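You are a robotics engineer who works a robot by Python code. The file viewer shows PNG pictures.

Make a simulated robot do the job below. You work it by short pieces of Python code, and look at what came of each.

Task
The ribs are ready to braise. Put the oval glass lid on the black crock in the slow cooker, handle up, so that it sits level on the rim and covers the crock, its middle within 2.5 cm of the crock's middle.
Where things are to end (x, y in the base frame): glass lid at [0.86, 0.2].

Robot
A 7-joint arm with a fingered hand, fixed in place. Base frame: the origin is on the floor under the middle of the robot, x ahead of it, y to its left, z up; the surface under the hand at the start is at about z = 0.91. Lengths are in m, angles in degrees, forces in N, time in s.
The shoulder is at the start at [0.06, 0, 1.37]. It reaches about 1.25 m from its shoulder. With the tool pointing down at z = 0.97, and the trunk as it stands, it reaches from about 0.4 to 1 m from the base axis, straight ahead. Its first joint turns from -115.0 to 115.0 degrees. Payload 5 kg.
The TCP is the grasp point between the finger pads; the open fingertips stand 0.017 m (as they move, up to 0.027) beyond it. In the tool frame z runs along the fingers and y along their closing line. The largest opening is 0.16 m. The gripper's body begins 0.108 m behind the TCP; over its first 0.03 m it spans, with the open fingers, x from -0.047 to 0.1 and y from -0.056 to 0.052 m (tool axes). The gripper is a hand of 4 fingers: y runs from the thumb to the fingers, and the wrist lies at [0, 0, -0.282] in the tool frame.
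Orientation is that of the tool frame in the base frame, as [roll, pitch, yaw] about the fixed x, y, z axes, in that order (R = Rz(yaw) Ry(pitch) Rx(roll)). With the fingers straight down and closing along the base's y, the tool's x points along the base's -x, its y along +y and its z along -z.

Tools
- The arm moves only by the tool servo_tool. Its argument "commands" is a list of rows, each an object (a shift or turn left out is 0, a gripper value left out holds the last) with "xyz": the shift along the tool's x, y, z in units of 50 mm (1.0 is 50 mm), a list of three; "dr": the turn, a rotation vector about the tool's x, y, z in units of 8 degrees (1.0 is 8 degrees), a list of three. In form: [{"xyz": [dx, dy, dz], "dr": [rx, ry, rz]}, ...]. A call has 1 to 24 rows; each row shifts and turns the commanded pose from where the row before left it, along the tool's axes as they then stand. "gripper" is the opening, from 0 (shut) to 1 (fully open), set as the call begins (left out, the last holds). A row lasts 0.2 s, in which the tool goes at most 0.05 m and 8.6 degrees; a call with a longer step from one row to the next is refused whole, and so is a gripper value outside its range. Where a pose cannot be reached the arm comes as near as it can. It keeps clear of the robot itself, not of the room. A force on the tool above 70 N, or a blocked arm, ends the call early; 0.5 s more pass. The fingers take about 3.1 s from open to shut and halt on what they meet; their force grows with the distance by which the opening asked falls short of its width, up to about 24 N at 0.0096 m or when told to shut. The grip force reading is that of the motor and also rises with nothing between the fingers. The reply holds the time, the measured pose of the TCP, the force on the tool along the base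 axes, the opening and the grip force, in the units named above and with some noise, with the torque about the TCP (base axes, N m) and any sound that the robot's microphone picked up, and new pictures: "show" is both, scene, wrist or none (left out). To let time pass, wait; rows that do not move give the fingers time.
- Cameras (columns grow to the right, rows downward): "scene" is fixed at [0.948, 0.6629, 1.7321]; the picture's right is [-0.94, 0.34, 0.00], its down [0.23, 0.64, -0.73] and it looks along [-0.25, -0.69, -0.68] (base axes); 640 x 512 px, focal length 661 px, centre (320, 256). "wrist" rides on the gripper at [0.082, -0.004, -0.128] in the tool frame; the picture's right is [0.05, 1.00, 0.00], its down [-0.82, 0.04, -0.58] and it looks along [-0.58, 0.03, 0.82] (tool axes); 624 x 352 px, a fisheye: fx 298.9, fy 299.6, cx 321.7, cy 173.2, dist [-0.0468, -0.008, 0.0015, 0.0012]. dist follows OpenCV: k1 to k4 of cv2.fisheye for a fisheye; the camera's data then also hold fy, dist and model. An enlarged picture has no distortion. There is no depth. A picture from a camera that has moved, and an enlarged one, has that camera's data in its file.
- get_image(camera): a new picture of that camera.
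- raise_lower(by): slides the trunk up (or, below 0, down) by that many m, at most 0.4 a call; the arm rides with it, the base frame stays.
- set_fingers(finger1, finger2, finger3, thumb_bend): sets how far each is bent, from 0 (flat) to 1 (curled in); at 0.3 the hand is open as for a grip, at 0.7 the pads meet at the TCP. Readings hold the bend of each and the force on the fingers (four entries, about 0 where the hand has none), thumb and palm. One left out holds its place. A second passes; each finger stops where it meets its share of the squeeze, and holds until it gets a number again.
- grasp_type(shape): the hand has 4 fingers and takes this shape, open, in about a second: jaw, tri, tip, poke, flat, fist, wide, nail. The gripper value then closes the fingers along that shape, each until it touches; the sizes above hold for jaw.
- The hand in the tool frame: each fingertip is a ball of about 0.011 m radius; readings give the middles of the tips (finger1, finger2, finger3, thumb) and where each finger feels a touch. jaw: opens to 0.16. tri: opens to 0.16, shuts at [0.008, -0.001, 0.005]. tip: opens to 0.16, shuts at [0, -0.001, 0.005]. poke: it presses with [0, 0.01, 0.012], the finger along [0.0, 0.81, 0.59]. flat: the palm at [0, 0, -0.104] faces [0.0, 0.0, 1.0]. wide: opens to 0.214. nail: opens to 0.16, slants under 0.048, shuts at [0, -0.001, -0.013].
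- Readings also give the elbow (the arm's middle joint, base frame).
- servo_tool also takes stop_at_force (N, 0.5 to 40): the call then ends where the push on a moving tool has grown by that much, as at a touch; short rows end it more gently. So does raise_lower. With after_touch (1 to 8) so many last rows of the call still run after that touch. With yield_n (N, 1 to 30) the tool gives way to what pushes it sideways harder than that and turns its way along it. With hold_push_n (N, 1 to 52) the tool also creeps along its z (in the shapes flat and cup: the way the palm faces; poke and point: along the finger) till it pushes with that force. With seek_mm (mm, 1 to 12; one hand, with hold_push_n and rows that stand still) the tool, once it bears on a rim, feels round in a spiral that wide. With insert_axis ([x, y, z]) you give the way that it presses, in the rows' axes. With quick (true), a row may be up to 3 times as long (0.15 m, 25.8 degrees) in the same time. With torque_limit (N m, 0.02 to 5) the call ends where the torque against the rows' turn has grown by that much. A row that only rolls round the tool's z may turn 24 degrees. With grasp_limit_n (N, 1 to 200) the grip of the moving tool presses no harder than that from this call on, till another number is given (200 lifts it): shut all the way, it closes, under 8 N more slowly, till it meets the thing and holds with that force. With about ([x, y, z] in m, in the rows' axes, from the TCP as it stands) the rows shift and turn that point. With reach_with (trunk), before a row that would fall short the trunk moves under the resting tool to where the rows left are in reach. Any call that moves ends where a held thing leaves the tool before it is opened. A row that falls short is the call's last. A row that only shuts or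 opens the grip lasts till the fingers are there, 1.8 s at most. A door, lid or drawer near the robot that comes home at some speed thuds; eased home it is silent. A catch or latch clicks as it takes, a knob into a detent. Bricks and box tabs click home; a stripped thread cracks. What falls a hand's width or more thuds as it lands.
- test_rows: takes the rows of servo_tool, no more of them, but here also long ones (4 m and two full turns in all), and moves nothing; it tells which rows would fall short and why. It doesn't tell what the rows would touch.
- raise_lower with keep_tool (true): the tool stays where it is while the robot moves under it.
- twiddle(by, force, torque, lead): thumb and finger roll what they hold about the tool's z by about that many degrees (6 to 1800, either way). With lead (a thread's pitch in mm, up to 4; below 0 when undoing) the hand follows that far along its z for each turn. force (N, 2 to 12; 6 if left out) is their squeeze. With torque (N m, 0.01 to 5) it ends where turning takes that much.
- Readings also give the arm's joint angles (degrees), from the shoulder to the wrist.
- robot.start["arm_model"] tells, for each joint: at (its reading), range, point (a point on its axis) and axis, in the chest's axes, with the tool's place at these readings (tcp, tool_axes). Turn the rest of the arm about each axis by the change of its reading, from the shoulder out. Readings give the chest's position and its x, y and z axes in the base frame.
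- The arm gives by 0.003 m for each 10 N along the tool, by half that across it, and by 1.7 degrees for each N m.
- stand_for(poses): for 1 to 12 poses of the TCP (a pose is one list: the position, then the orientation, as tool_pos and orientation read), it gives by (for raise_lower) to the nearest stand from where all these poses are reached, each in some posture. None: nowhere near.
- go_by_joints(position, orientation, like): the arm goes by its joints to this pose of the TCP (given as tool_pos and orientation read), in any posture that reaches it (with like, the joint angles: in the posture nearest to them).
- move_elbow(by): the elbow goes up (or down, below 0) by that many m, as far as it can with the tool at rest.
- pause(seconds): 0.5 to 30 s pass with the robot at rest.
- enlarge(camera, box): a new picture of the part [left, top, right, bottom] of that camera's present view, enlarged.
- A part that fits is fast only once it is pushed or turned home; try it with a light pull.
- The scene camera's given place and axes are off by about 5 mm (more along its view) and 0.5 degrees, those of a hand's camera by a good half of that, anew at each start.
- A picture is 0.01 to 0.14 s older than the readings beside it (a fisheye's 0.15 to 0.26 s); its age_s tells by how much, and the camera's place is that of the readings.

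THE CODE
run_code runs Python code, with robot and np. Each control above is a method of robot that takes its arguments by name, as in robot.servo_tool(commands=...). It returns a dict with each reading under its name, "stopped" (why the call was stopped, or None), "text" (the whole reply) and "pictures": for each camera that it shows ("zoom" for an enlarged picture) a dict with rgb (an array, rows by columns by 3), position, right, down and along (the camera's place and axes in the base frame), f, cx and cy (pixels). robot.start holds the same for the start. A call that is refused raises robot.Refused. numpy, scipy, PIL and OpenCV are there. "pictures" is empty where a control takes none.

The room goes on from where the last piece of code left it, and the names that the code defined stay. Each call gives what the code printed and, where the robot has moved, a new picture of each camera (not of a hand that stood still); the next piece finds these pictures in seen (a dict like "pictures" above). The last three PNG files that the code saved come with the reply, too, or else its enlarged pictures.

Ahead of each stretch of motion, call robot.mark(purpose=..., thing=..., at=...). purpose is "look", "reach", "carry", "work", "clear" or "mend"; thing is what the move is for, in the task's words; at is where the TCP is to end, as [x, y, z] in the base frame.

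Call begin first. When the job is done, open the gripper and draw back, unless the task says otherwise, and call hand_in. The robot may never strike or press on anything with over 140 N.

Request:
begin()

```text
The code runs in /workdir/runs/start0.
clock: 0.0
tool_pos: [0.5581, -0.4808, 1.3959]
orientation: [-180.0, 0.1, 180.0]
force: [-0.3, 0.1, 0.2]
wrist_torque: [0.03, -0.04, 0.0]
gripper_width: 0.1599
grasp_force: 0.0
shape: jaw
bend: [0.3, 0.3, 0.3, 0.3]
finger forces: [0.0, 0.0, 0.0, 0.0, 0.0, 0.0]
fingertips: [[0.0308, 0.09, 0.0076], [0.0002, 0.0906, 0.0063], [-0.0301, 0.0902, 0.0064], [0.0006, -0.0911, 0.005]]
joint angles: [59.8, 26.0, 22.2, 86.8, -10.2, 69.2, -126.0]
elbow: [0.2009, -0.2153, 1.8038]
trunk travel left (down, up): [-0.725, 0.265]
chest position: [0.0009, 0.0012, 1.3703]
chest axes: [[1.0, 0.0, -0.0001], [0.0, 1.0, 0.0001], [0.0001, -0.0001, 1.0]]
at 0 s; pictures: scene, wrist
```

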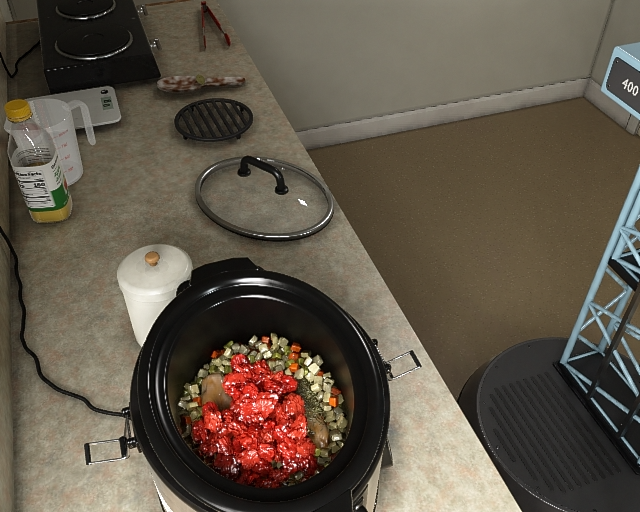

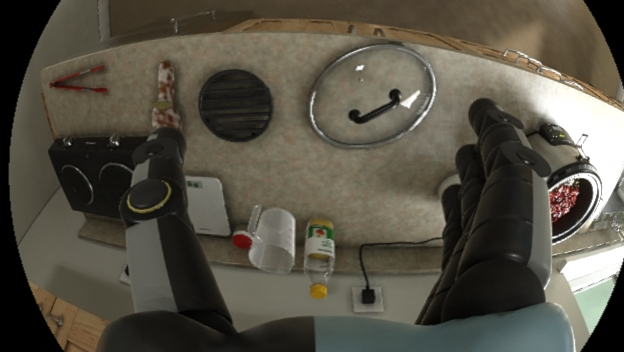

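```python
import json
s=robot.start
for k,v in s.items():
    if k not in('pictures','text'): print(k,v)
for c,p in s['pictures'].items():
    print(c,{k:v for k,v in p.items() if k!='rgb'})
from PIL import Image
z1=robot.enlarge(camera='scene',box=[180,130,350,266])
z2=robot.enlarge(camera='scene',box=[70,220,435,512])
z3=robot.enlarge(camera='wrist',box=[290,20,460,170])
for z in (z1,z2,z3):
    print({k:v for k,v in z['pictures']['zoom'].items() if k!='rgb'}, z['pictures']['zoom']['rgb'].shape)
```

```text
stopped None
clock 0.0
tool_pos [0.5581, -0.4808, 1.3959]
orientation [-180.0, 0.1, 180.0]
force [-0.3, 0.1, 0.2]
wrist_torque [0.03, -0.04, 0.0]
gripper_width 0.1599
grasp_force 0.0
shape jaw
bend [0.3, 0.3, 0.3, 0.3]
finger forces [0.0, 0.0, 0.0, 0.0, 0.0, 0.0]
fingertips [[0.0308, 0.09, 0.0076], [0.0002, 0.0906, 0.0063], [-0.0301, 0.0902, 0.0064], [0.0006, -0.0911, 0.005]]
joint angles [59.8, 26.0, 22.2, 86.8, -10.2, 69.2, -126.0]
elbow [0.2009, -0.2153, 1.8038]
trunk travel left (down, up) [-0.725, 0.265]
chest position [0.0009, 0.0012, 1.3703]
chest axes [[1.0, 0.0, -0.0001], [0.0, 1.0, 0.0001], [0.0001, -0.0001, 1.0]]
arm_model {'at': [59.84, 25.98, 22.23, 86.84, -10.25, 69.19, -125.98], 'range': [[-112.0, 112.0], [-18.0, 155.0], [-147.0, 147.0], [2.0, 147.0], [-164.0, 164.0], [-115.0, 115.0], [-172.0, 172.0]], 'point': [[0.0599, 0.0001, -0.0999], [0.0599, 0.0002, 0.0001], [0.0929, -0.0565, 0.1347], [0.202, -0.2117, 0.4314], [0.3212, -0.3078, 0.4187], [0.5582, -0.48, 0.3074], [0.5582, -0.48, 0.2374]], 'axis': [[0.0001, -0.0001, -1.0], [0.8646, 0.5025, 0.0], [0.2201, -0.3786, 0.899], [0.6294, 0.7592, 0.1657], [0.7563, -0.5495, -0.3552], [0.5876, 0.8092, -0.0006], [-0.0003, -0.0006, -1.0]], 'slides': [False, False, False, False, False, False, False], 'tcp': [0.5581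, -0.4802, 0.0257], 'tool_axes': [[-1.0, 0.0002, 0.0003], [0.0002, 1.0, -0.0006], [-0.0003, -0.0006, -1.0]]}
scene {'position': array([0.948 , 0.6629, 1.7321]), 'right': array([-0.9415,  0.3371,  0.    ]), 'down': array([ 0.2292,  0.6402, -0.7332]), 'along': array([-0.2472, -0.6903, -0.68  ]), 'f': 661.2, 'cx': 320.0, 'cy': 256.0, 'age_s': 0.119}
wrist {'position': array([ 0.4755, -0.4829,  1.5226]), 'right': array([-5.110e-02,  9.987e-01, -2.000e-04]), 'down': array([0.8154, 0.0419, 0.5775]), 'along': array([ 0.5767,  0.0294, -0.8165]), 'f': 298.9, 'cx': 321.7, 'cy': 173.2, 'fy': 299.6, 'dist': array([-0.0468, -0.008 ,  0.0015,  0.0012]), 'model': 'fisheye', 'age_s': 0.2}
{'position': array([0.948 , 0.6629, 1.7321]), 'right': array([-0.9415,  0.3371,  0.    ]), 'down': array([ 0.2292,  0.6402, -0.7332]), 'along': array([-0.2472, -0.6903, -0.68  ]), 'f': 2489.2, 'cx': 527.1, 'cy': 474.4, 'age_s': 0.119} (512, 640, 3)
{'position': array([0.948 , 0.6629, 1.7321]), 'right': array([-0.9415,  0.3371,  0.    ]), 'down': array([ 0.2292,  0.6402, -0.7332]), 'along': array([-0.2472, -0.6903, -0.68  ]), 'f': 1159.4, 'cx': 438.4, 'cy': 63.1, 'age_s': 0.119} (512, 640, 3)
{'position': array([ 0.4755, -0.4829,  1.5226]), 'right': array([-5.110e-02,  9.987e-01, -2.000e-04]), 'down': array([0.8154, 0.0419, 0.5775]), 'along': array([ 0.5767,  0.0294, -0.8165]), 'f': 900.7, 'cx': 106.9, 'cy': 602.2, 'age_s': 0.2} (624, 624, 3)
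at 0 s; pictures: 002_zoom.png, 003_zoom.png, 004_zoom.png
```

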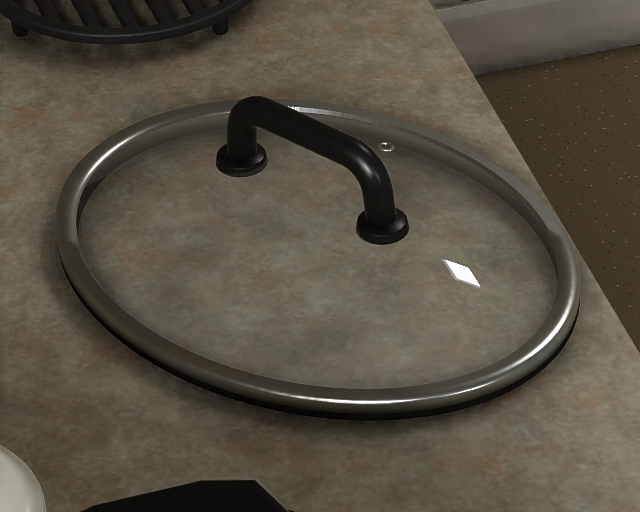

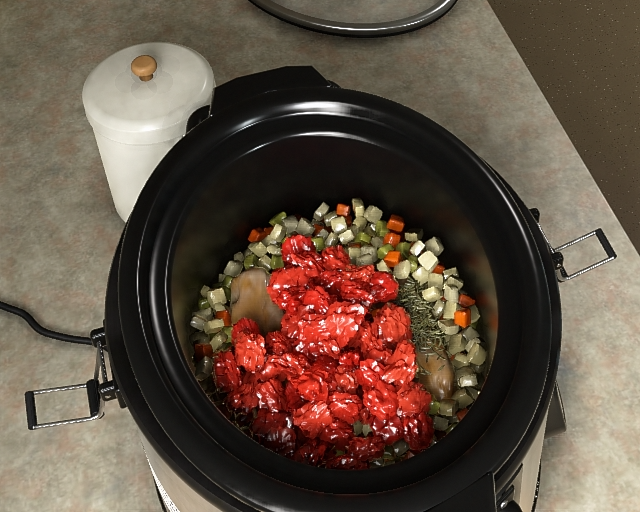

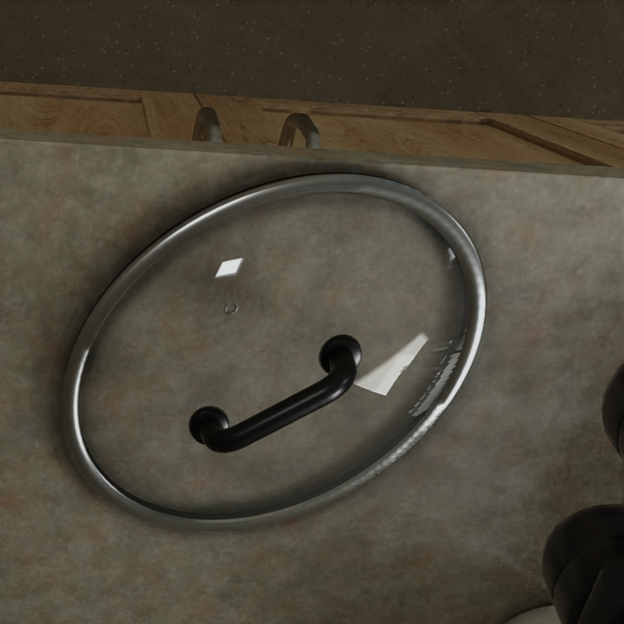

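```python
import cv2
from scipy.spatial.transform import Rotation as Rot
from scipy.optimize import least_squares
Z1=z1['pictures']['zoom'];Z2=z2['pictures']['zoom'];Z3=z3['pictures']['zoom']
def ray(c,u,v):
    if c.get('model')=='fisheye':
        K=np.array([[c['f'],0,c['cx']],[0,c['fy'],c['cy']],[0,0,1]])
        x,y=cv2.fisheye.undistortPoints(np.array([[[u,v]]],float),K,np.array(c['dist'],float))[0,0]
    else:
        x=(u-c['cx'])/c['f'];y=(v-c['cy'])/c['f']
    d=np.array(c['along'])+x*np.array(c['right'])+y*np.array(c['down'])
    return np.array(c['position']),d/np.linalg.norm(d)
def proj(c,P):
    P=np.atleast_2d(P)-np.array(c['position'])
    x=P@np.array(c['right']);y=P@np.array(c['down']);z=P@np.array(c['along'])
    if c.get('model')=='fisheye':
        r=np.hypot(x,y);th=np.arctan2(r,z);k=c['dist']
        td=th*(1+k[0]*th**2+k[1]*th**4+k[2]*th**6+k[3]*th**8)
        return np.c_[c['cx']+c['f']*td*x/r,c['cy']+c['fy']*td*y/r]
    return np.c_[c['cx']+c['f']*x/z,c['cy']+c['f']*y/z]
def onz(c,u,v,z):
    o,d=ray(c,u,v);return o+d*(z-o[2])/d[2]
def tri(*obs):
    A=np.zeros((3,3));b=np.zeros(3);rs=[]
    for c,u,v in obs:
        o,d=ray(c,u,v);M=np.eye(3)-np.outer(d,d);A+=M;b+=M@o;rs.append((o,M))
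    p=np.linalg.solve(A,b)
    return p,[round(float(np.linalg.norm(M@(p-o))),4) for o,M in rs]
np.set_printoptions(precision=4,suppress=True)
print('footA',tri((Z1,241,158),(Z3,208,424)))
print('footB',tri((Z1,382,224),(Z3,340,355)))
print('vent',tri((Z1,386,147),(Z3,230,309)))
print('cornerA',tri((Z1,250,108),(Z3,222,440)))
print('cornerB',tri((Z1,368,165),(Z3,342,380)))
for z in (.91,.92,.93):
    for c,pts in ((Z1,[(57,225),(100,143),(230,100),(400,122),(530,190),(580,280),(520,375),(380,412),(200,380),(100,308)]),(Z3,[(64,420),(100,300),(200,208),(340,173),(440,205),(486,300),(450,410),(330,498),(200,528),(100,495)])):
        P=np.array([onz(c,u,v,z) for u,v in pts])
        e=cv2.fitEllipse((P[:,:2]*1000).astype(np.float32));print(z,e)
za=robot.enlarge(camera='scene',box=[225,140,305,204])
zb=robot.enlarge(camera='wrist',box=[335,75,415,140])
zc=robot.enlarge(camera='wrist',box=[490,110,624,260])
```

```text
footA (array([ 0.7252, -0.4029,  0.9593]), [0.0018, 0.0018])
footB (array([ 0.6727, -0.3236,  0.9593]), [0.001, 0.001])
vent (array([ 0.6485, -0.3967,  0.9527]), [0.0004, 0.0004])
cornerA (array([ 0.7198, -0.3974,  0.9936]), [0.0011, 0.0011])
cornerB (array([ 0.6766, -0.329 ,  0.9934]), [0.0013, 0.0013])
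0.91 ((695.6209716796875, -382.6993408203125), (239.58262634277344, 314.8995056152344), 29.46635627746582)
0.91 ((703.3652954101562, -358.1011047363281), (238.0841827392578, 306.9523010253906), 31.98188591003418)
0.92 ((698.69091796875, -369.980712890625), (236.66839599609375, 311.0690612792969), 29.466360092163086)
0.92 ((699.6456909179688, -360.1383056640625), (234.19775390625, 301.9416198730469), 31.98188591003418)
0.93 ((701.7608642578125, -357.2620544433594), (233.75411987304688, 307.2386474609375), 29.46636199951172)
0.93 ((695.926025390625, -362.1755065917969), (230.31130981445312, 296.93096923828125), 31.98185920715332)
at 0 s; pictures: 005_zoom.png, 006_zoom.png, 007_zoom.png
```

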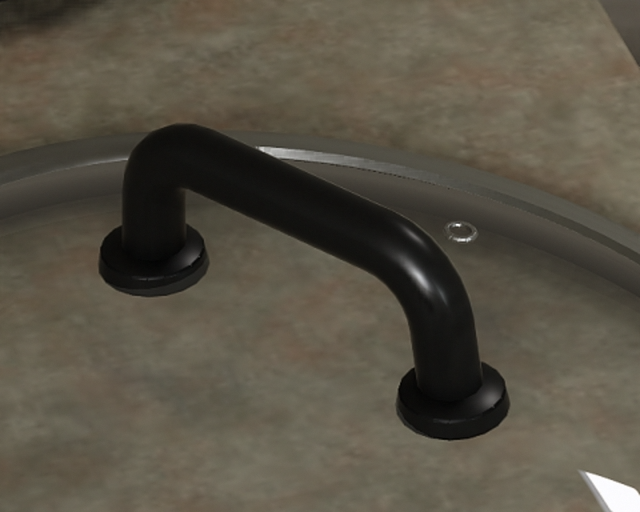

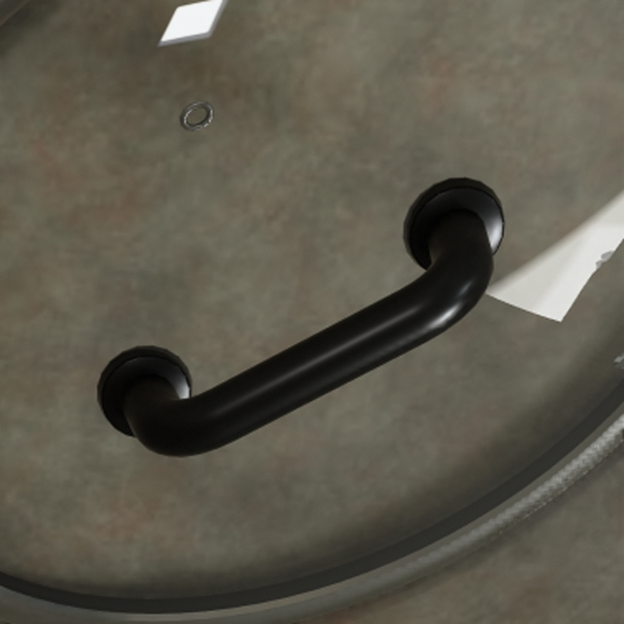

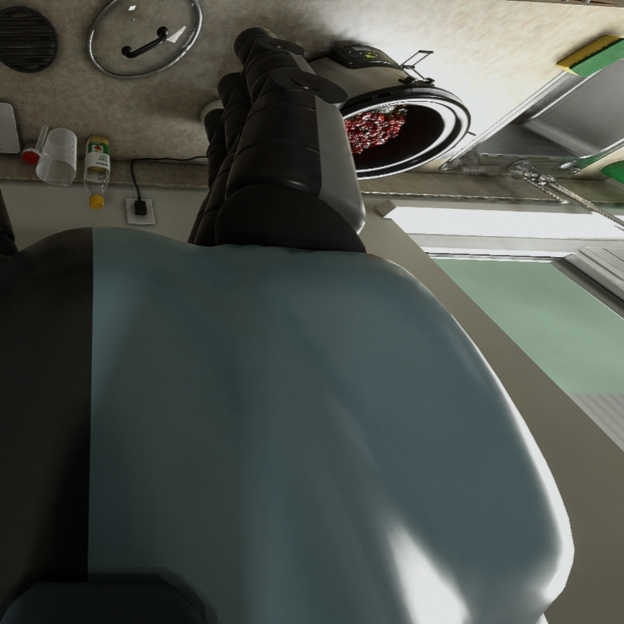

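```python
ZA=za['pictures']['zoom'];ZB=zb['pictures']['zoom']
print('footA',tri((ZA,153,255),(ZB,144,391)))
print('footB',tri((ZA,453,397),(ZB,454,227)))
print('vent',tri((ZA,461,231),(ZB,197,116)))
zd=robot.enlarge(camera='wrist',box=[530,130,610,240])
ZD=zd['pictures']['zoom']
ze=robot.enlarge(camera='scene',box=[110,250,430,506]);ZE=ze['pictures']['zoom']
def gam(rgb,g=0.5): return (255*(rgb/255.)**g).astype(np.uint8)
Image.fromarray(gam(ZE['rgb'])).resize((1280,1024),Image.LANCZOS).save('e.png')
Image.fromarray(gam(ZD['rgb'],.7)).resize((1248,1248),Image.LANCZOS).save('d.png')
print({k:v for k,v in ZD.items() if k!='rgb'},ZD['rgb'].shape)
```

```text
footA (array([ 0.7254, -0.4024,  0.96  ]), [0.0014, 0.0014])
footB (array([ 0.6727, -0.3232,  0.9593]), [0.0007, 0.0007])
vent (array([ 0.6482, -0.3963,  0.9533]), [0.0007, 0.0007])
{'position': array([ 0.4755, -0.4829,  1.5226]), 'right': array([-0.0511,  0.9987, -0.0002]), 'down': array([0.8154, 0.0419, 0.5775]), 'along': array([ 0.5767,  0.0294, -0.8165]), 'f': 751.1, 'cx': -653.3, 'cy': 257.2, 'age_s': 0.2} (624, 624, 3)
at 0 s; pictures: e.png, d.png
```

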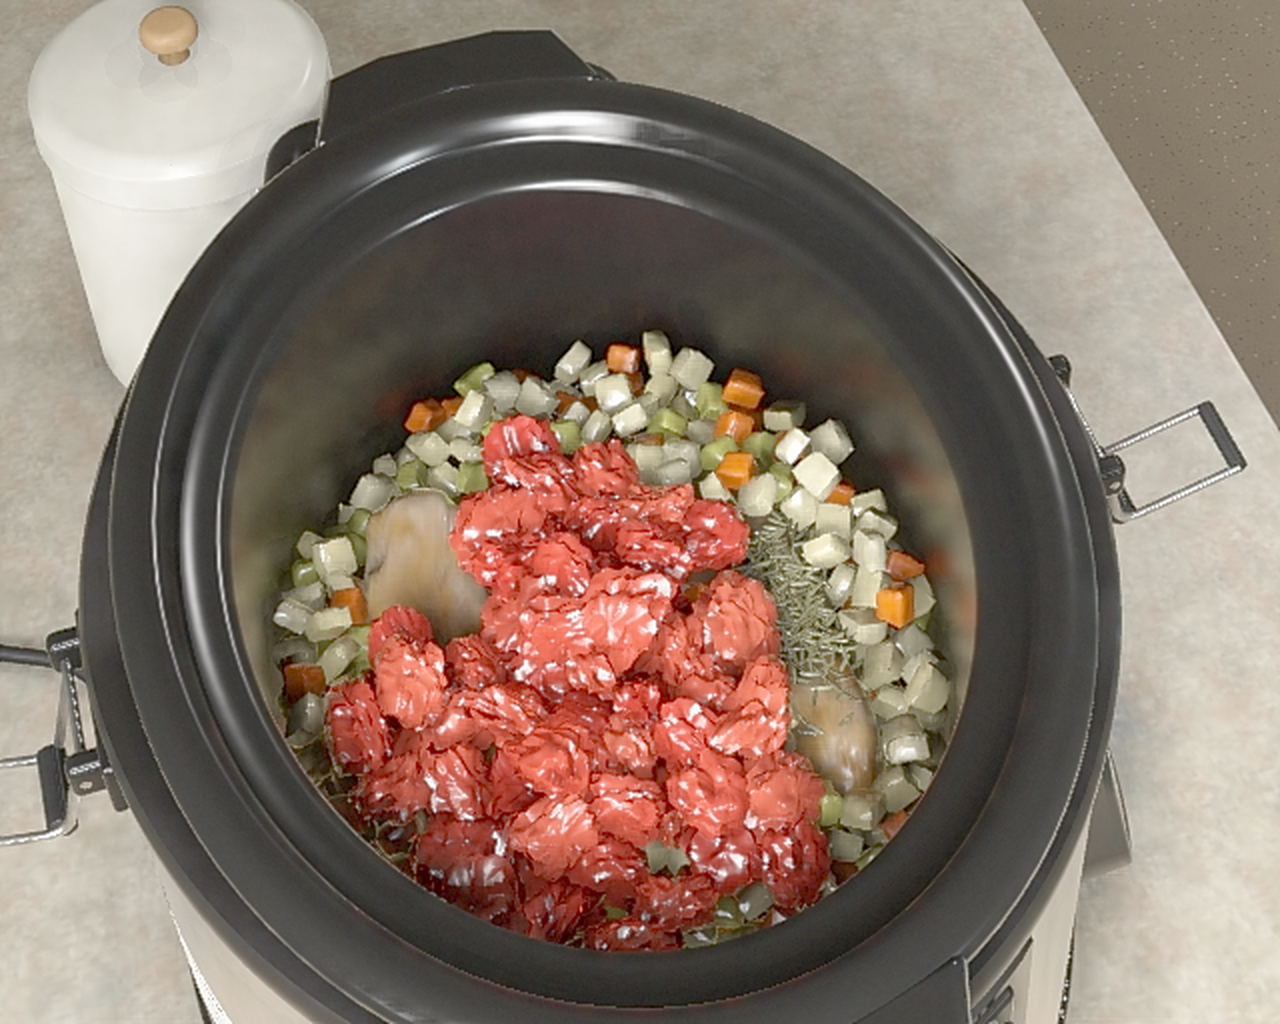

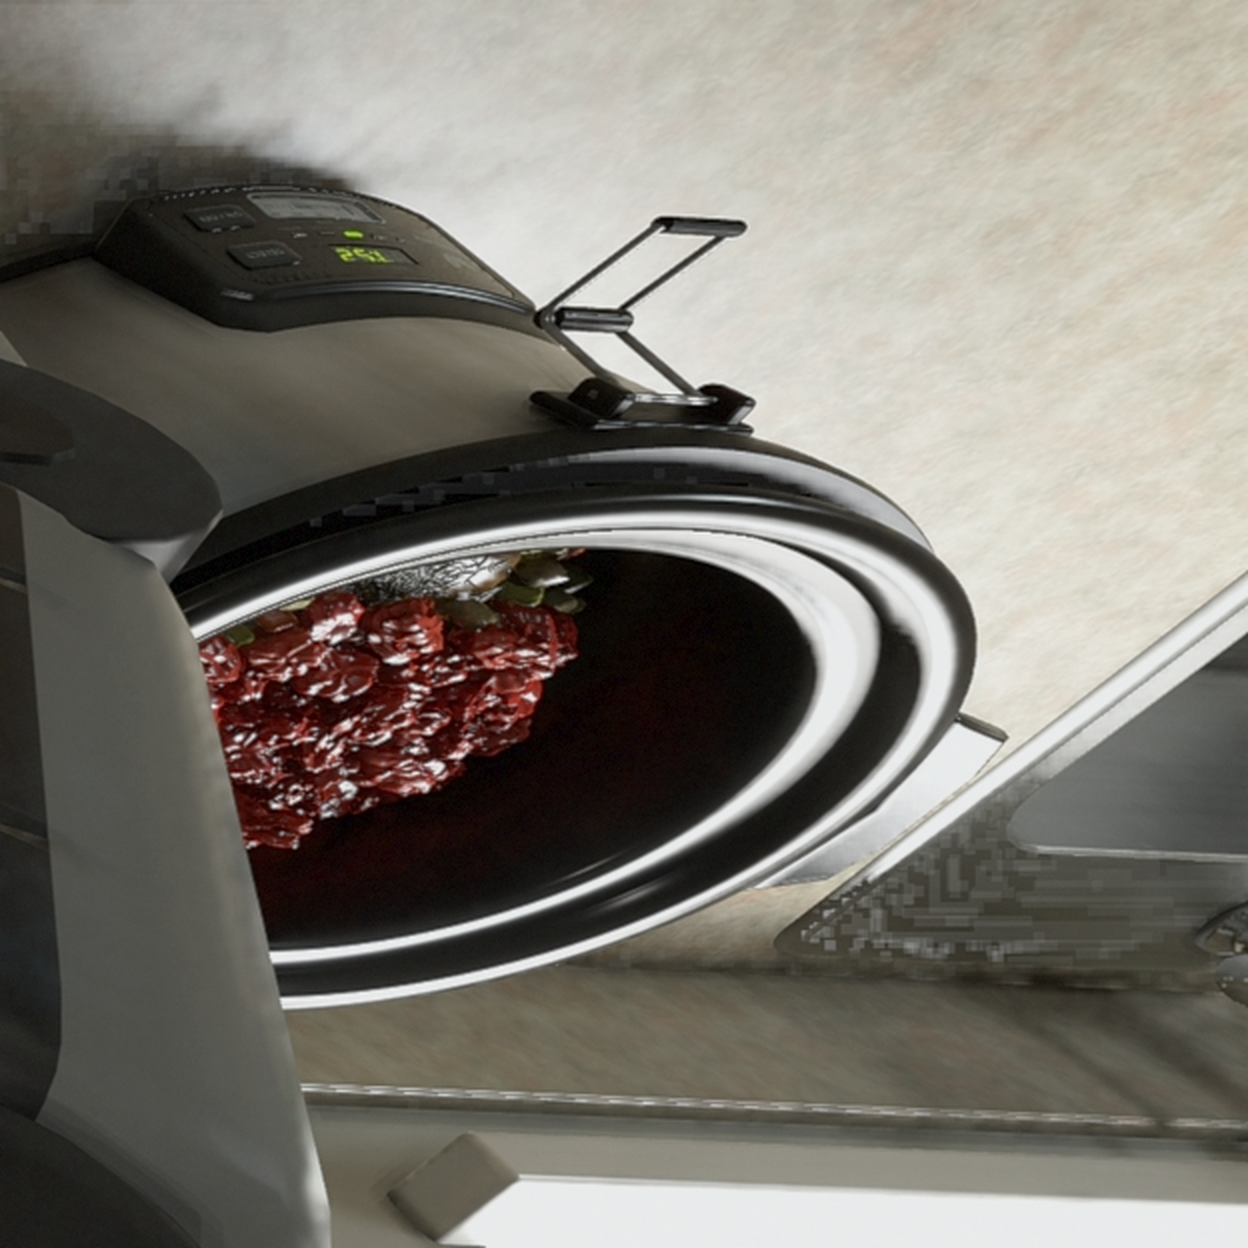

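```python
def ell(p,n=720):
    cx,cy,z,a,b,t=p;s=np.linspace(0,2*np.pi,n,endpoint=False);t=np.radians(t)
    return np.c_[cx+a*np.cos(s)*np.cos(t)-b*np.sin(s)*np.sin(t),cy+a*np.cos(s)*np.sin(t)+b*np.sin(s)*np.cos(t),np.full(n,z)]
def edist(p,P):
    cx,cy,z,a,b,t=p;t=np.radians(t);d=P[:,:2]-[cx,cy]
    u=d@[np.cos(t),np.sin(t)];v=d@[-np.sin(t),np.cos(t)]
    f=np.sqrt((u/a)**2+(v/b)**2);g=np.hypot(u/a**2,v/b**2)/f
    return (f-1)/g
def fit(obs,p0):
    def r(p): return np.concatenate([edist(p,np.array([onz(c,u,v,p[2]) for u,v in pts])) for c,pts in obs])
    s=least_squares(r,p0,x_scale=[.01,.01,.01,.01,.01,3]);return s.x,np.abs(s.fun).mean()
h=lambda L:[((u+.5)/2-.5,(v+.5)/2-.5) for u,v in L]
inS=h([(230,540),(250,420),(420,222),(560,189),(700,207),(975,560),(965,720),(900,830),(780,925),(650,952),(530,935),(400,870),(300,760),(250,660)])
inW=h([(590,548),(700,560),(790,610),(818,670),(790,740),(700,820),(550,890),(400,935),(280,950)])
outS=h([(110,540),(135,400),(200,270),(450,95),(560,78),(700,97),(830,160),(950,250),(1050,400),(1098,570),(130,690),(200,840),(330,965)])
outW=h([(400,525),(640,494),(800,505),(920,555),(975,650),(955,715),(870,815),(750,888),(560,962),(400,998),(290,1008)])
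pin,e=fit([(ZE,inS),(ZD,inW)],[.86,.2,1.12,.14,.1,90]);print(pin,e)
pout,e=fit([(ZE,outS),(ZD,outW)],[.86,.2,1.12,.17,.13,90]);print(pout,e)
for z in (1.08,1.1,1.12,1.14,1.16):
    for pts in (inS,outS):
        P=np.array([onz(ZE,u,v,z) for u,v in pts]);print(z,np.round(np.hstack(cv2.fitEllipse((P[:,:2]*1000).astype(np.float32))),1))
def draw(c,curves,name,g=.5,k=2):
    im=cv2.resize(gam(c['rgb'],g),None,fx=k,fy=k,interpolation=cv2.INTER_CUBIC)
    cols=[(0,255,0),(255,0,255),(0,200,255),(255,255,0)]
    for i,C in enumerate(curves):
        for u,v in proj(c,C): cv2.circle(im,(int((u+.5)*k),int((v+.5)*k)),1,cols[i%4],-1)
    Image.fromarray(im).save(name)
draw(ZE,[ell(pin,200),ell(pout,200)],'e.png');draw(ZD,[ell(pin,200),ell(pout,200)],'d.png',.7)
```

```text
[ 0.8569  0.2019  1.1048  0.1363  0.1053 89.0265] 0.0008706238341395871
[ 0.8569  0.2012  1.1144  0.1775  0.1359 87.4254] 0.0011731216635531589
1.08 [853.  183.9 218.  284.4 179.9]
1.08 [851.4 175.1 288.6 372.1 179.3]
1.1 [855.9 198.6 211.3 275.7 179.9]
1.1 [854.3 190.1 279.8 360.7 179.3]
1.12 [858.8 213.3 204.6 267.  179.9]
1.12 [857.3 205.1 270.9 349.3 179.3]
1.14 [861.7 228.  197.9 258.2 179.9]
1.14 [860.3 220.  262.1 337.8 179.3]
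1.16 [864.7 242.6 191.2 249.5 179.9]
1.16 [863.2 235.  253.2 326.4 179.3]
at 0 s; pictures: e.png, d.png
```

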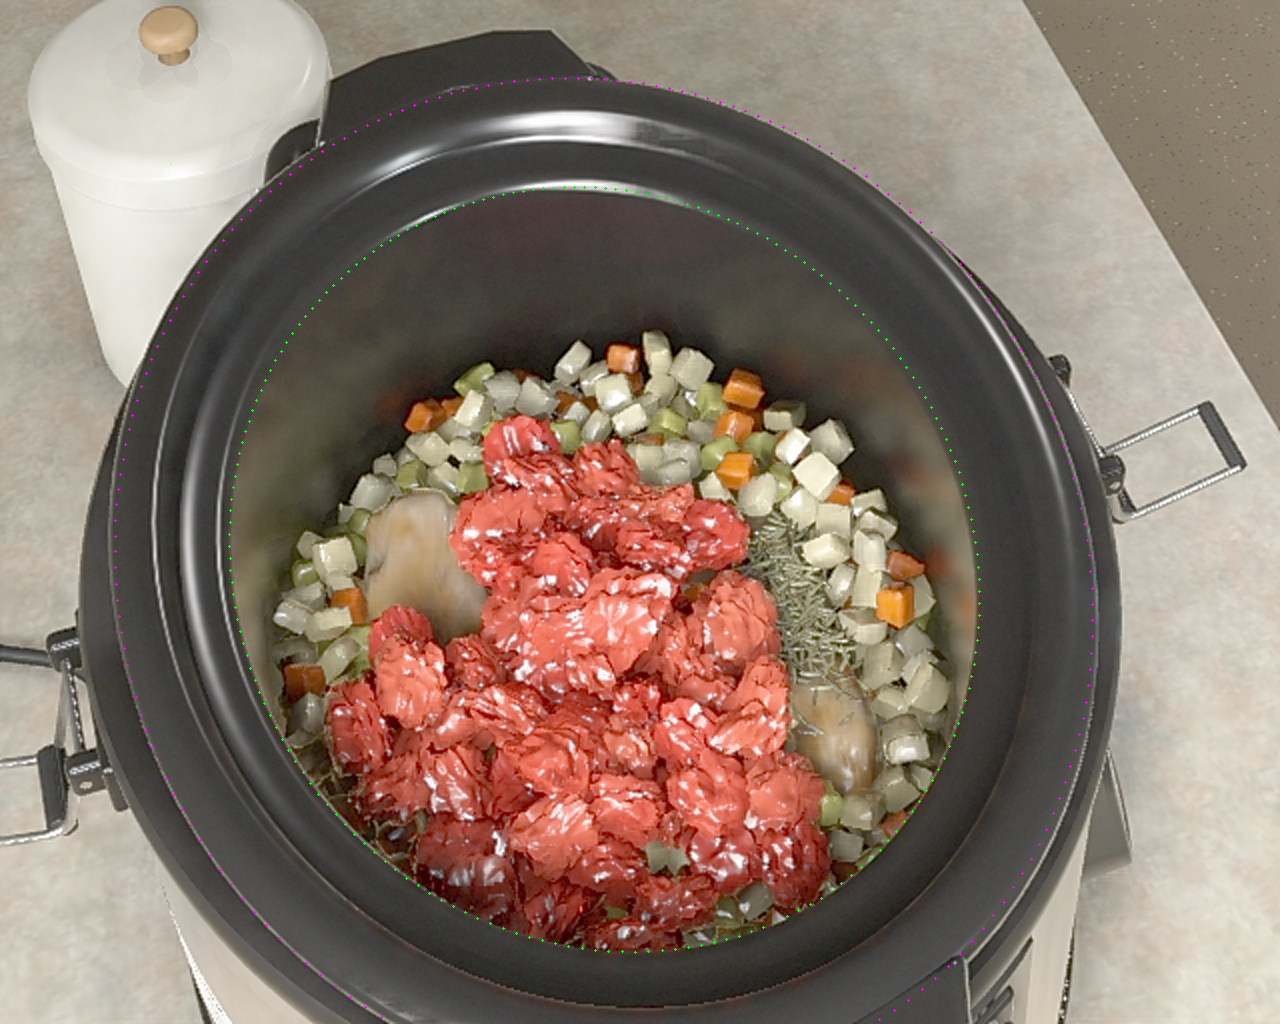

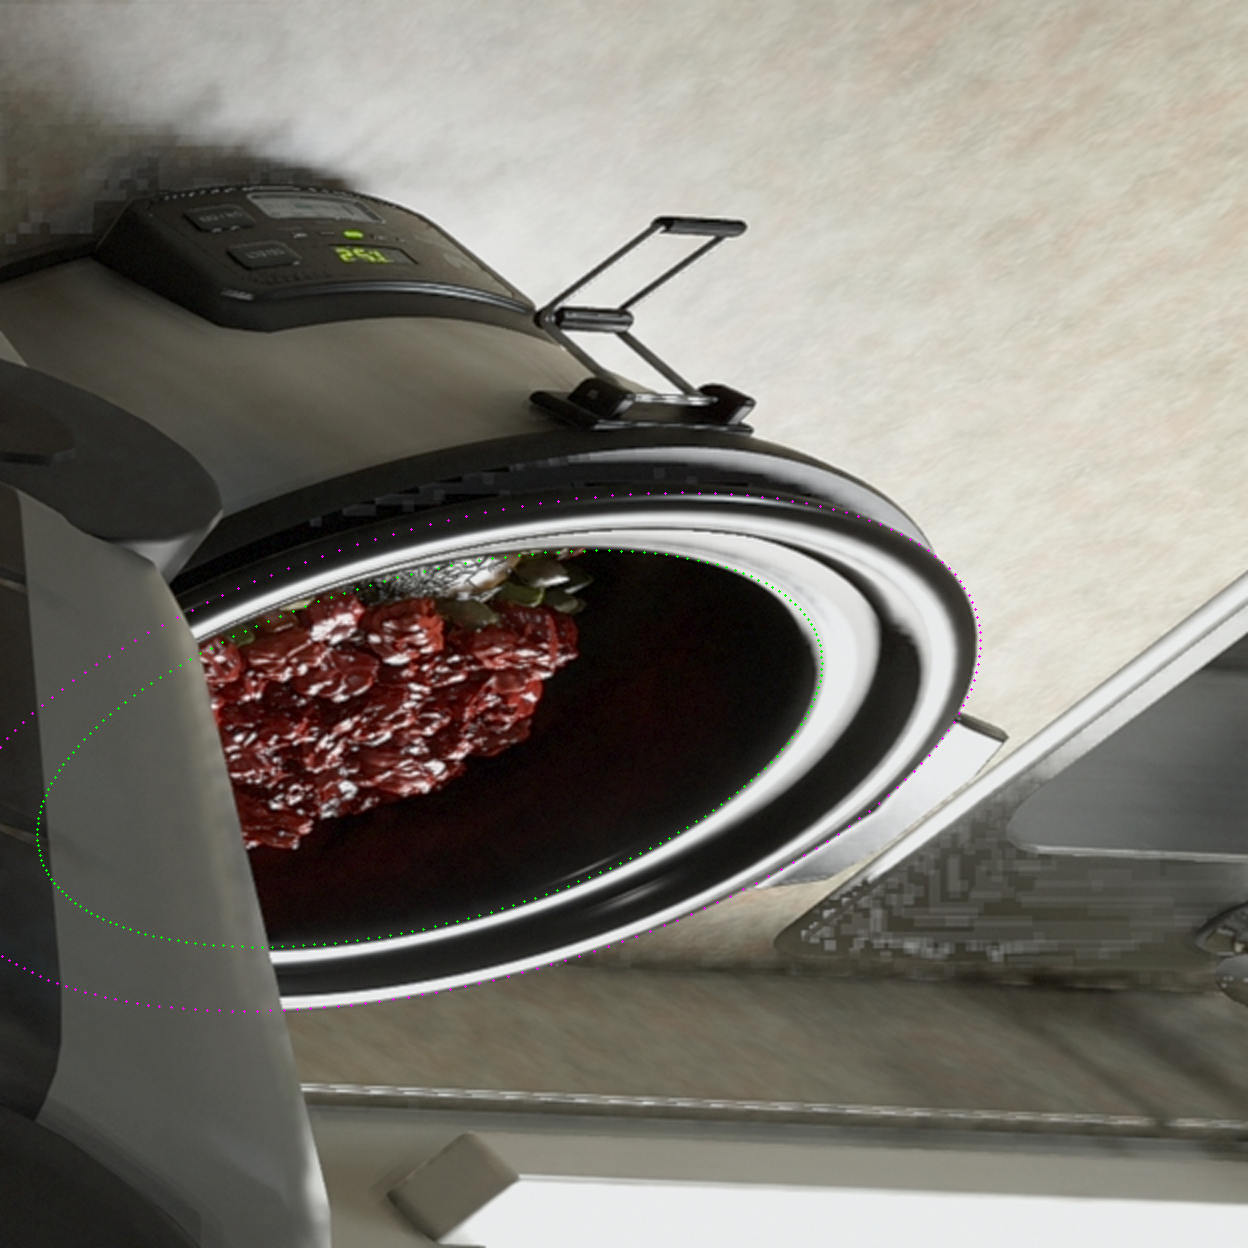

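```python
def Rof(r): return Rot.from_euler('xyz',r['orientation'],degrees=True)
def Rdown(xdir): # tool pointing down, tool x at heading xdir
    return Rot.from_euler('xyz',[180,0,xdir],degrees=True)
def rows_from(p0,R0,poses):
    rows=[];p=np.array(p0,float);R=R0
    for q,Q in poses:
        rows.append({'xyz':(R.inv().apply(np.array(q)-p)/.05).tolist(),'dr':(np.degrees((R.inv()*Q).as_rotvec())/8).tolist()})
        p=np.array(q);R=Q
    return rows
def ease(n,r=2):
    v=np.array([min(1,(i+1)/(r+1),(n-i)/(r+1)) for i in range(n)]);return np.cumsum(v)/v.sum()
def bez(ctrl,n,R0,R1,r=2,rot=(0,1)):
    ctrl=np.array(ctrl,float);t=np.linspace(0,1,400)
    from math import comb
    m=len(ctrl)-1;C=sum(comb(m,i)*(t**i*(1-t)**(m-i))[:,None]*ctrl[i] for i in range(m+1))
    L=np.r_[0,np.cumsum(np.linalg.norm(np.diff(C,axis=0),axis=1))];L/=L[-1]
    rv=(R1*R0.inv()).as_rotvec();out=[]
    for s in ease(n,r):
        u=np.clip((s-rot[0])/(rot[1]-rot[0]),0,1)
        out.append((np.array([np.interp(s,L,C[:,k]) for k in range(3)]),Rot.from_rotvec(rv*u)*R0))
    return out
def mx(rows): return max(np.linalg.norm(r['xyz']) for r in rows),max(np.linalg.norm(r['dr']) for r in rows)
last=robot.start
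p0=np.array(last['tool_pos']);R0=Rof(last)
pre=np.array([.699,-.363,1.075]);Rg=Rdown(123.3)
path=bez([p0,[.69,-.37,1.25],pre],12,R0,Rg,rot=(0,.95))
rows=rows_from(p0,R0,path);print(mx(rows))
# test entire plan
plan=rows_from(p0,R0,[(pre,Rg),([.699,-.363,.995],Rg),([.70,-.34,1.2],Rg),([.76,-.05,1.27],Rdown(100)),([.857,.202,1.26],Rdown(90)),([.857,.202,1.18],Rdown(90))])
print(robot.test_rows(commands=plan)['text'])
robot.mark(purpose='reach',thing='glass lid',at=[.699,-.363,.995])
last=robot.servo_tool(commands=rows,gripper=0.5);print(last['text'])
```

```text
(np.float64(0.7604913161333298), np.float64(0.7460536956119457))
every row is in reach
fingertips at the last pose, as now bent (base frame): [[0.947, 0.232, 1.172], [0.947, 0.202, 1.172], [0.947, 0.172, 1.172], [0.765, 0.202, 1.175]]
clock: 2.9
tool_pos: [0.6976, -0.3621, 1.0739]
orientation: [-180.0, 0.1, 123.3]
force: [-1.3, 0.2, 0.9]
wrist_torque: [0.01, 0.02, -0.01]
gripper_width: 0.0797
grasp_force: 0.0
shape: jaw
bend: [0.5, 0.5, 0.5, 0.5]
finger forces: [0.0, 0.0, 0.0, 0.0, 0.0, 0.1]
fingertips: [[0.0301, 0.0496, 0.0067], [-0.0005, 0.0498, 0.0065], [-0.029, 0.0503, 0.0067], [-0.0002, -0.0529, 0.0041]]
joint angles: [34.1, 47.8, 6.6, 91.2, -7.5, 41.4, -57.4]
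elbow: [0.3935, -0.2209, 1.6739]
joints allow a turn about the tool's z of: [280.0, -150.0]
trunk travel left (down, up): [-0.725, 0.265]
chest position: [0.0008, 0.0012, 1.3703]
chest axes: [[1.0, 0.0, 0.0], [0.0, 1.0, 0.0001], [0.0, -0.0001, 1.0]]
at 3 s; pictures: scene, wrist
```

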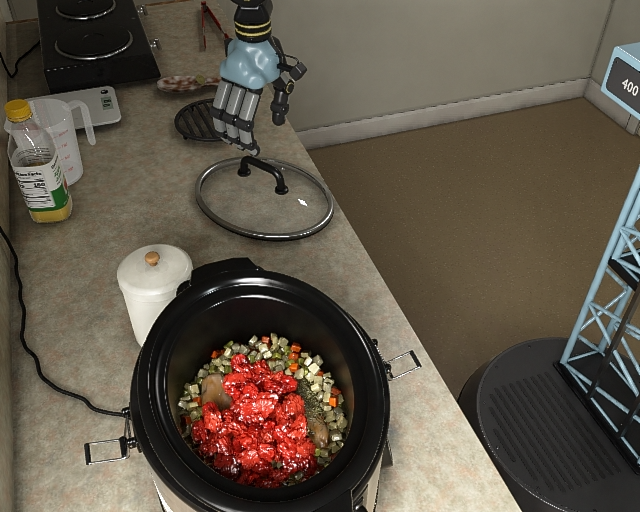

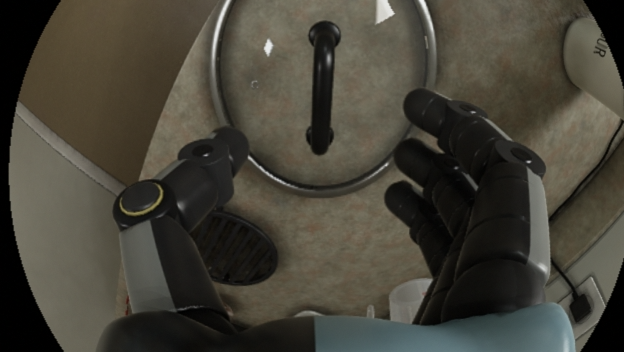

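```python
zf=robot.enlarge(camera='wrist',box=[250,10,400,170]);ZF=zf['pictures']['zoom']
print({k:v for k,v in ZF.items() if k!='rgb'})
A=np.array([.7254,-.4024,.96]);B=np.array([.6727,-.3232,.9595])
def handle(A,B,H,r=.015,n=60):
    u=(B-A);L=np.linalg.norm(u);u/=L;up=np.array([0,0,1.])
    P=[A+up*t for t in np.linspace(0,H-r,n//4)]
    P+=[A+up*(H-r+r*np.sin(t))+u*r*(1-np.cos(t)) for t in np.linspace(0,np.pi/2,n//6)]
    P+=[A+up*H+u*t for t in np.linspace(r,L-r,n//2)]
    P+=[B+up*(H-r+r*np.sin(t))-u*r*(1-np.cos(t)) for t in np.linspace(np.pi/2,0,n//6)]
    P+=[B+up*t for t in np.linspace(H-r,0,n//4)]
    return np.array(P)
lid=[.699,-.363,.923,.152,.117,123.3]
draw(ZF,[handle(A,B,.036),ell(lid,200)],'f.png',.6,2)
draw(ZA,[handle(A,B,.036),ell(lid,600)],'a.png',.6,1)
draw(ZB,[handle(A,B,.036),ell(lid,600)],'b.png',.6,1)
```

```text
{'position': array([ 0.6484, -0.2945,  1.2024]), 'right': array([0.8053, 0.5929, 0.001 ]), 'down': array([ 0.4837, -0.658 ,  0.5771]), 'along': array([ 0.3428, -0.4642, -0.8167]), 'f': 995.1, 'cx': 298.1, 'cy': 634.5, 'age_s': 0.177}
at 3 s; pictures: f.png, a.png, b.png
```

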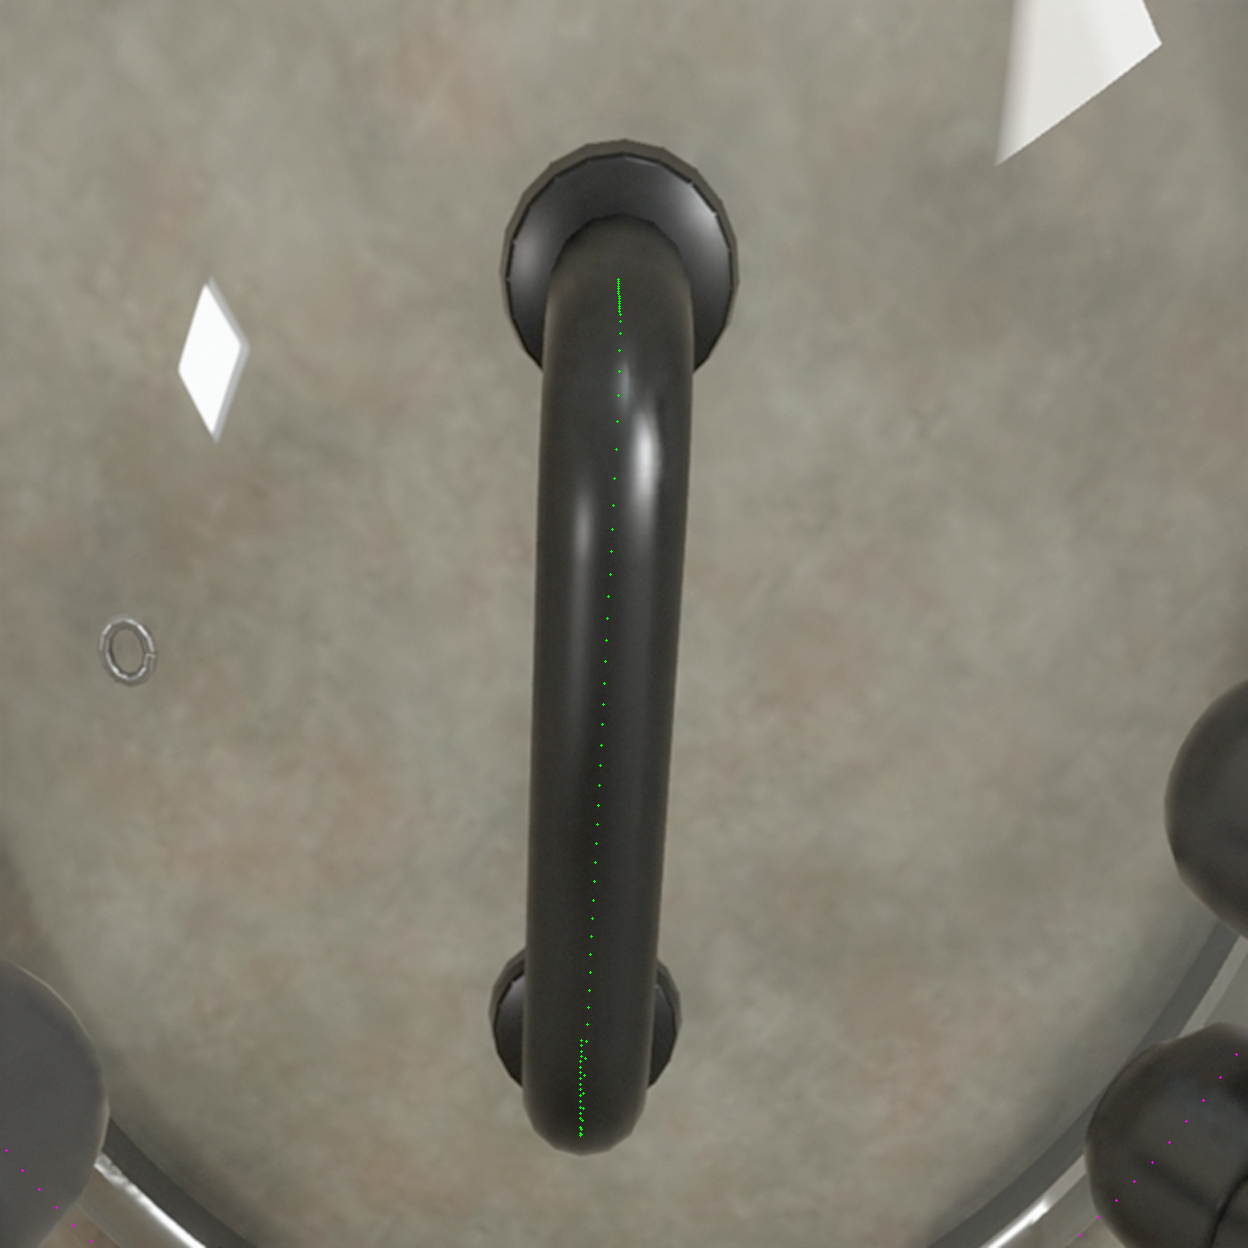

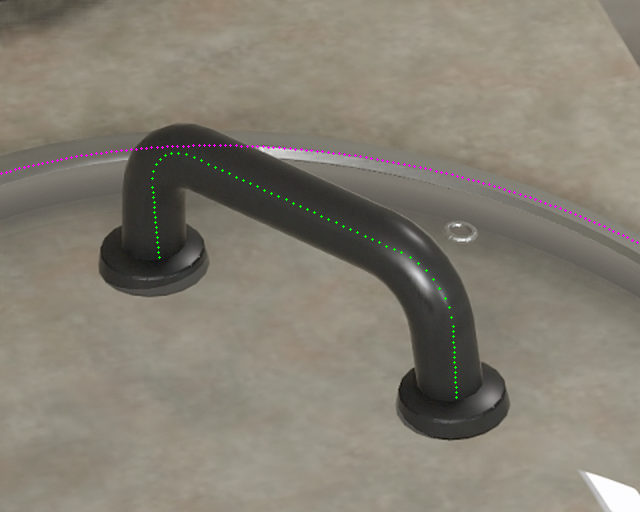

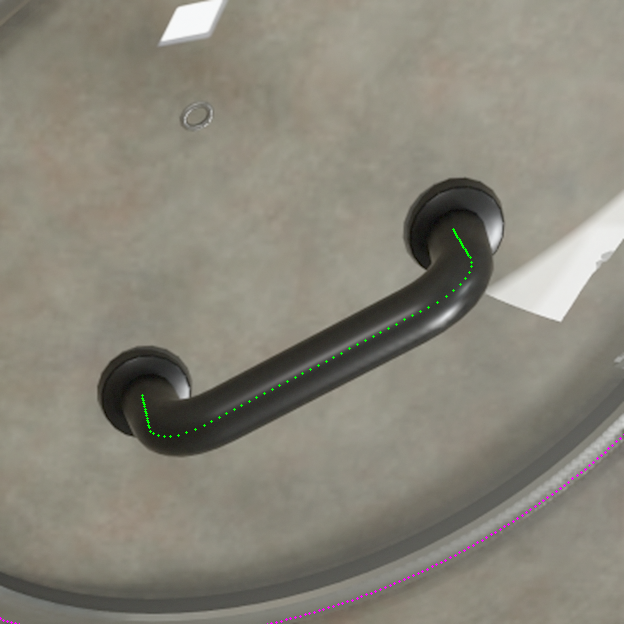

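```python
A,ea=tri((ZA,153,255),(ZB,144,391),(ZF,292.5,510));B,eb=tri((ZA,453,397),(ZB,454,227),(ZF,309.5,135))
print(A,ea,B,eb)
Aw=onz(ZF,292.5,510,.96);Bw=onz(ZF,309.5,135,.96);print(Aw,Bw)
mid=(Aw+Bw)/2;hd=np.degrees(np.arctan2(*(Bw-Aw)[1::-1]));print(mid,hd)
g=np.array([*( (mid[:2]+(A+B)[:2]/2)/2 ),.994]);print(g)
Rg=Rdown(hd)
p0=np.array(last['tool_pos']);R0=Rof(last)
rows=rows_from(p0,R0,bez([p0,g],5,R0,Rg,r=1));print(mx(rows))
if abs(hd-123.3)<2 and np.linalg.norm(g[:2]-pre[:2])<.005:
    last=robot.servo_tool(commands=rows,gripper=0.3);print(last['text'])
```

```text
[ 0.7252 -0.4016  0.9594] [0.0022, 0.0009, 0.0018] [ 0.6726 -0.3229  0.9593] [0.0009, 0.0005, 0.0005]
[ 0.7241 -0.3995  0.96  ] [ 0.6723 -0.3224  0.96  ]
[ 0.6982 -0.3609  0.96  ] 123.8680206650529
[ 0.6986 -0.3616  0.994 ]
(np.float64(0.39953870063044333), np.float64(0.018023622575004436))
clock: 4.4
tool_pos: [0.6986, -0.3611, 0.9941]
orientation: [-179.9, -0.1, 123.8]
force: [0.0, 1.0, 0.1]
wrist_torque: [0.0, 0.02, 0.0]
gripper_width: 0.0463
grasp_force: 0.0
shape: jaw
bend: [0.59, 0.59, 0.59, 0.59]
finger forces: [0.0, 0.1, 0.0, 0.0, 0.0, 0.1]
fingertips: [[0.0297, 0.0325, 0.0056], [-0.0006, 0.0333, 0.0059], [-0.0296, 0.0331, 0.0055], [0.0003, -0.0329, 0.0032]]
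joint angles: [33.5, 54.6, 6.0, 90.0, -8.3, 36.0, -57.1]
elbow: [0.4248, -0.2328, 1.6225]
joints allow a turn about the tool's z of: [280.0, -150.0]
trunk travel left (down, up): [-0.725, 0.265]
chest position: [0.0009, 0.0013, 1.3704]
chest axes: [[1.0, 0.0, -0.0001], [0.0, 1.0, 0.0], [0.0001, 0.0, 1.0]]
at 4 s; pictures: scene, wrist
```

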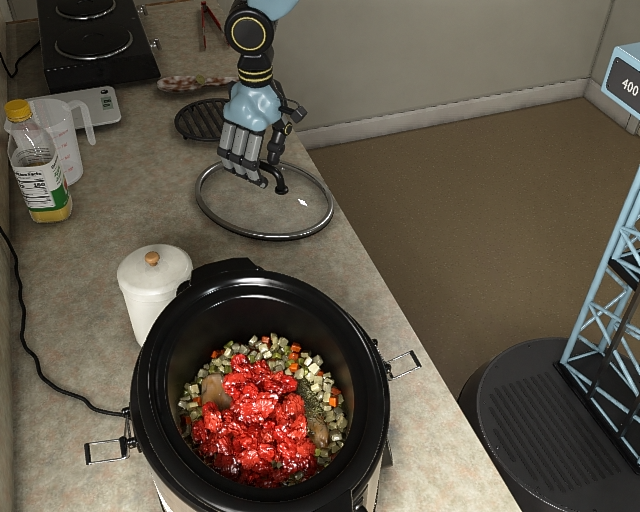

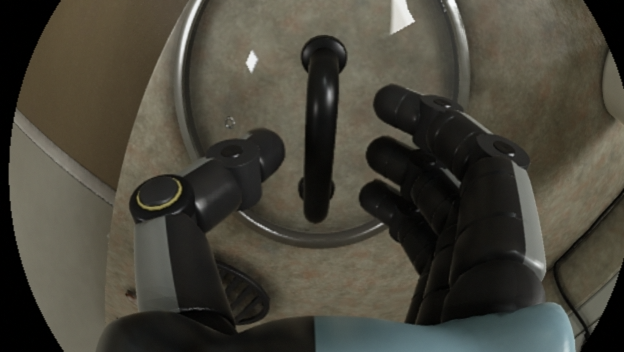

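```python
zg=robot.enlarge(camera='wrist',box=[230,25,420,235]);ZG=zg['pictures']['zoom']
zh=robot.enlarge(camera='scene',box=[210,125,310,205]);ZH=zh['pictures']['zoom']
last=robot.servo_tool(commands=[{'xyz':[0,0,0]}],gripper=0.0);print(last['text'])
zi=robot.enlarge(camera='wrist',box=[230,25,420,235]);ZI=zi['pictures']['zoom']
draw(ZG,[handle(A,B,.036)],'g.png',.6,1)
draw(ZI,[handle(A,B,.036)],'i.png',.6,1)
zj=robot.enlarge(camera='scene',box=[180,115,350,251]);ZJ=zj['pictures']['zoom']
draw(ZJ,[handle(A,B,.036),ell(lid,200)],'j.png',.6,1)
```

```text
clock: 6.9
tool_pos: [0.6971, -0.3614, 0.9924]
orientation: [-179.9, -0.1, 123.8]
force: [-1.3, -0.6, -0.5]
mean force: [-0.27, -0.11, 0.03]
wrist_torque: [0.03, 0.0, 0.0]
gripper_width: 0.0106
grasp_force: 23.8
shape: jaw
bend: [0.68, 0.68, 0.68, 0.66]
finger forces: [7.6, 7.1, 7.2, 0.1, 23.0, 0.1]
fingertips: [[0.0295, 0.014, 0.006], [-0.0008, 0.0148, 0.0061], [-0.0302, 0.014, 0.0059], [0.0, -0.0185, 0.004]]
touch: [[0.0306, 0.0067, 0.0048], [-0.0004, 0.0068, 0.0039], [-0.03, 0.0061, 0.0039], [-0.0003, -0.0108, 0.0031]]
joint angles: [33.6, 54.6, 6.0, 90.0, -8.3, 36.0, -57.2]
elbow: [0.4248, -0.2328, 1.6225]
joints allow a turn about the tool's z of: [280.0, -150.0]
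trunk travel left (down, up): [-0.725, 0.265]
chest position: [0.0009, 0.0011, 1.3703]
chest axes: [[1.0, -0.0001, -0.0001], [0.0001, 1.0, 0.0002], [0.0001, -0.0002, 1.0]]
at 7 s; pictures: scene, wrist, g.png, i.png, j.png
```

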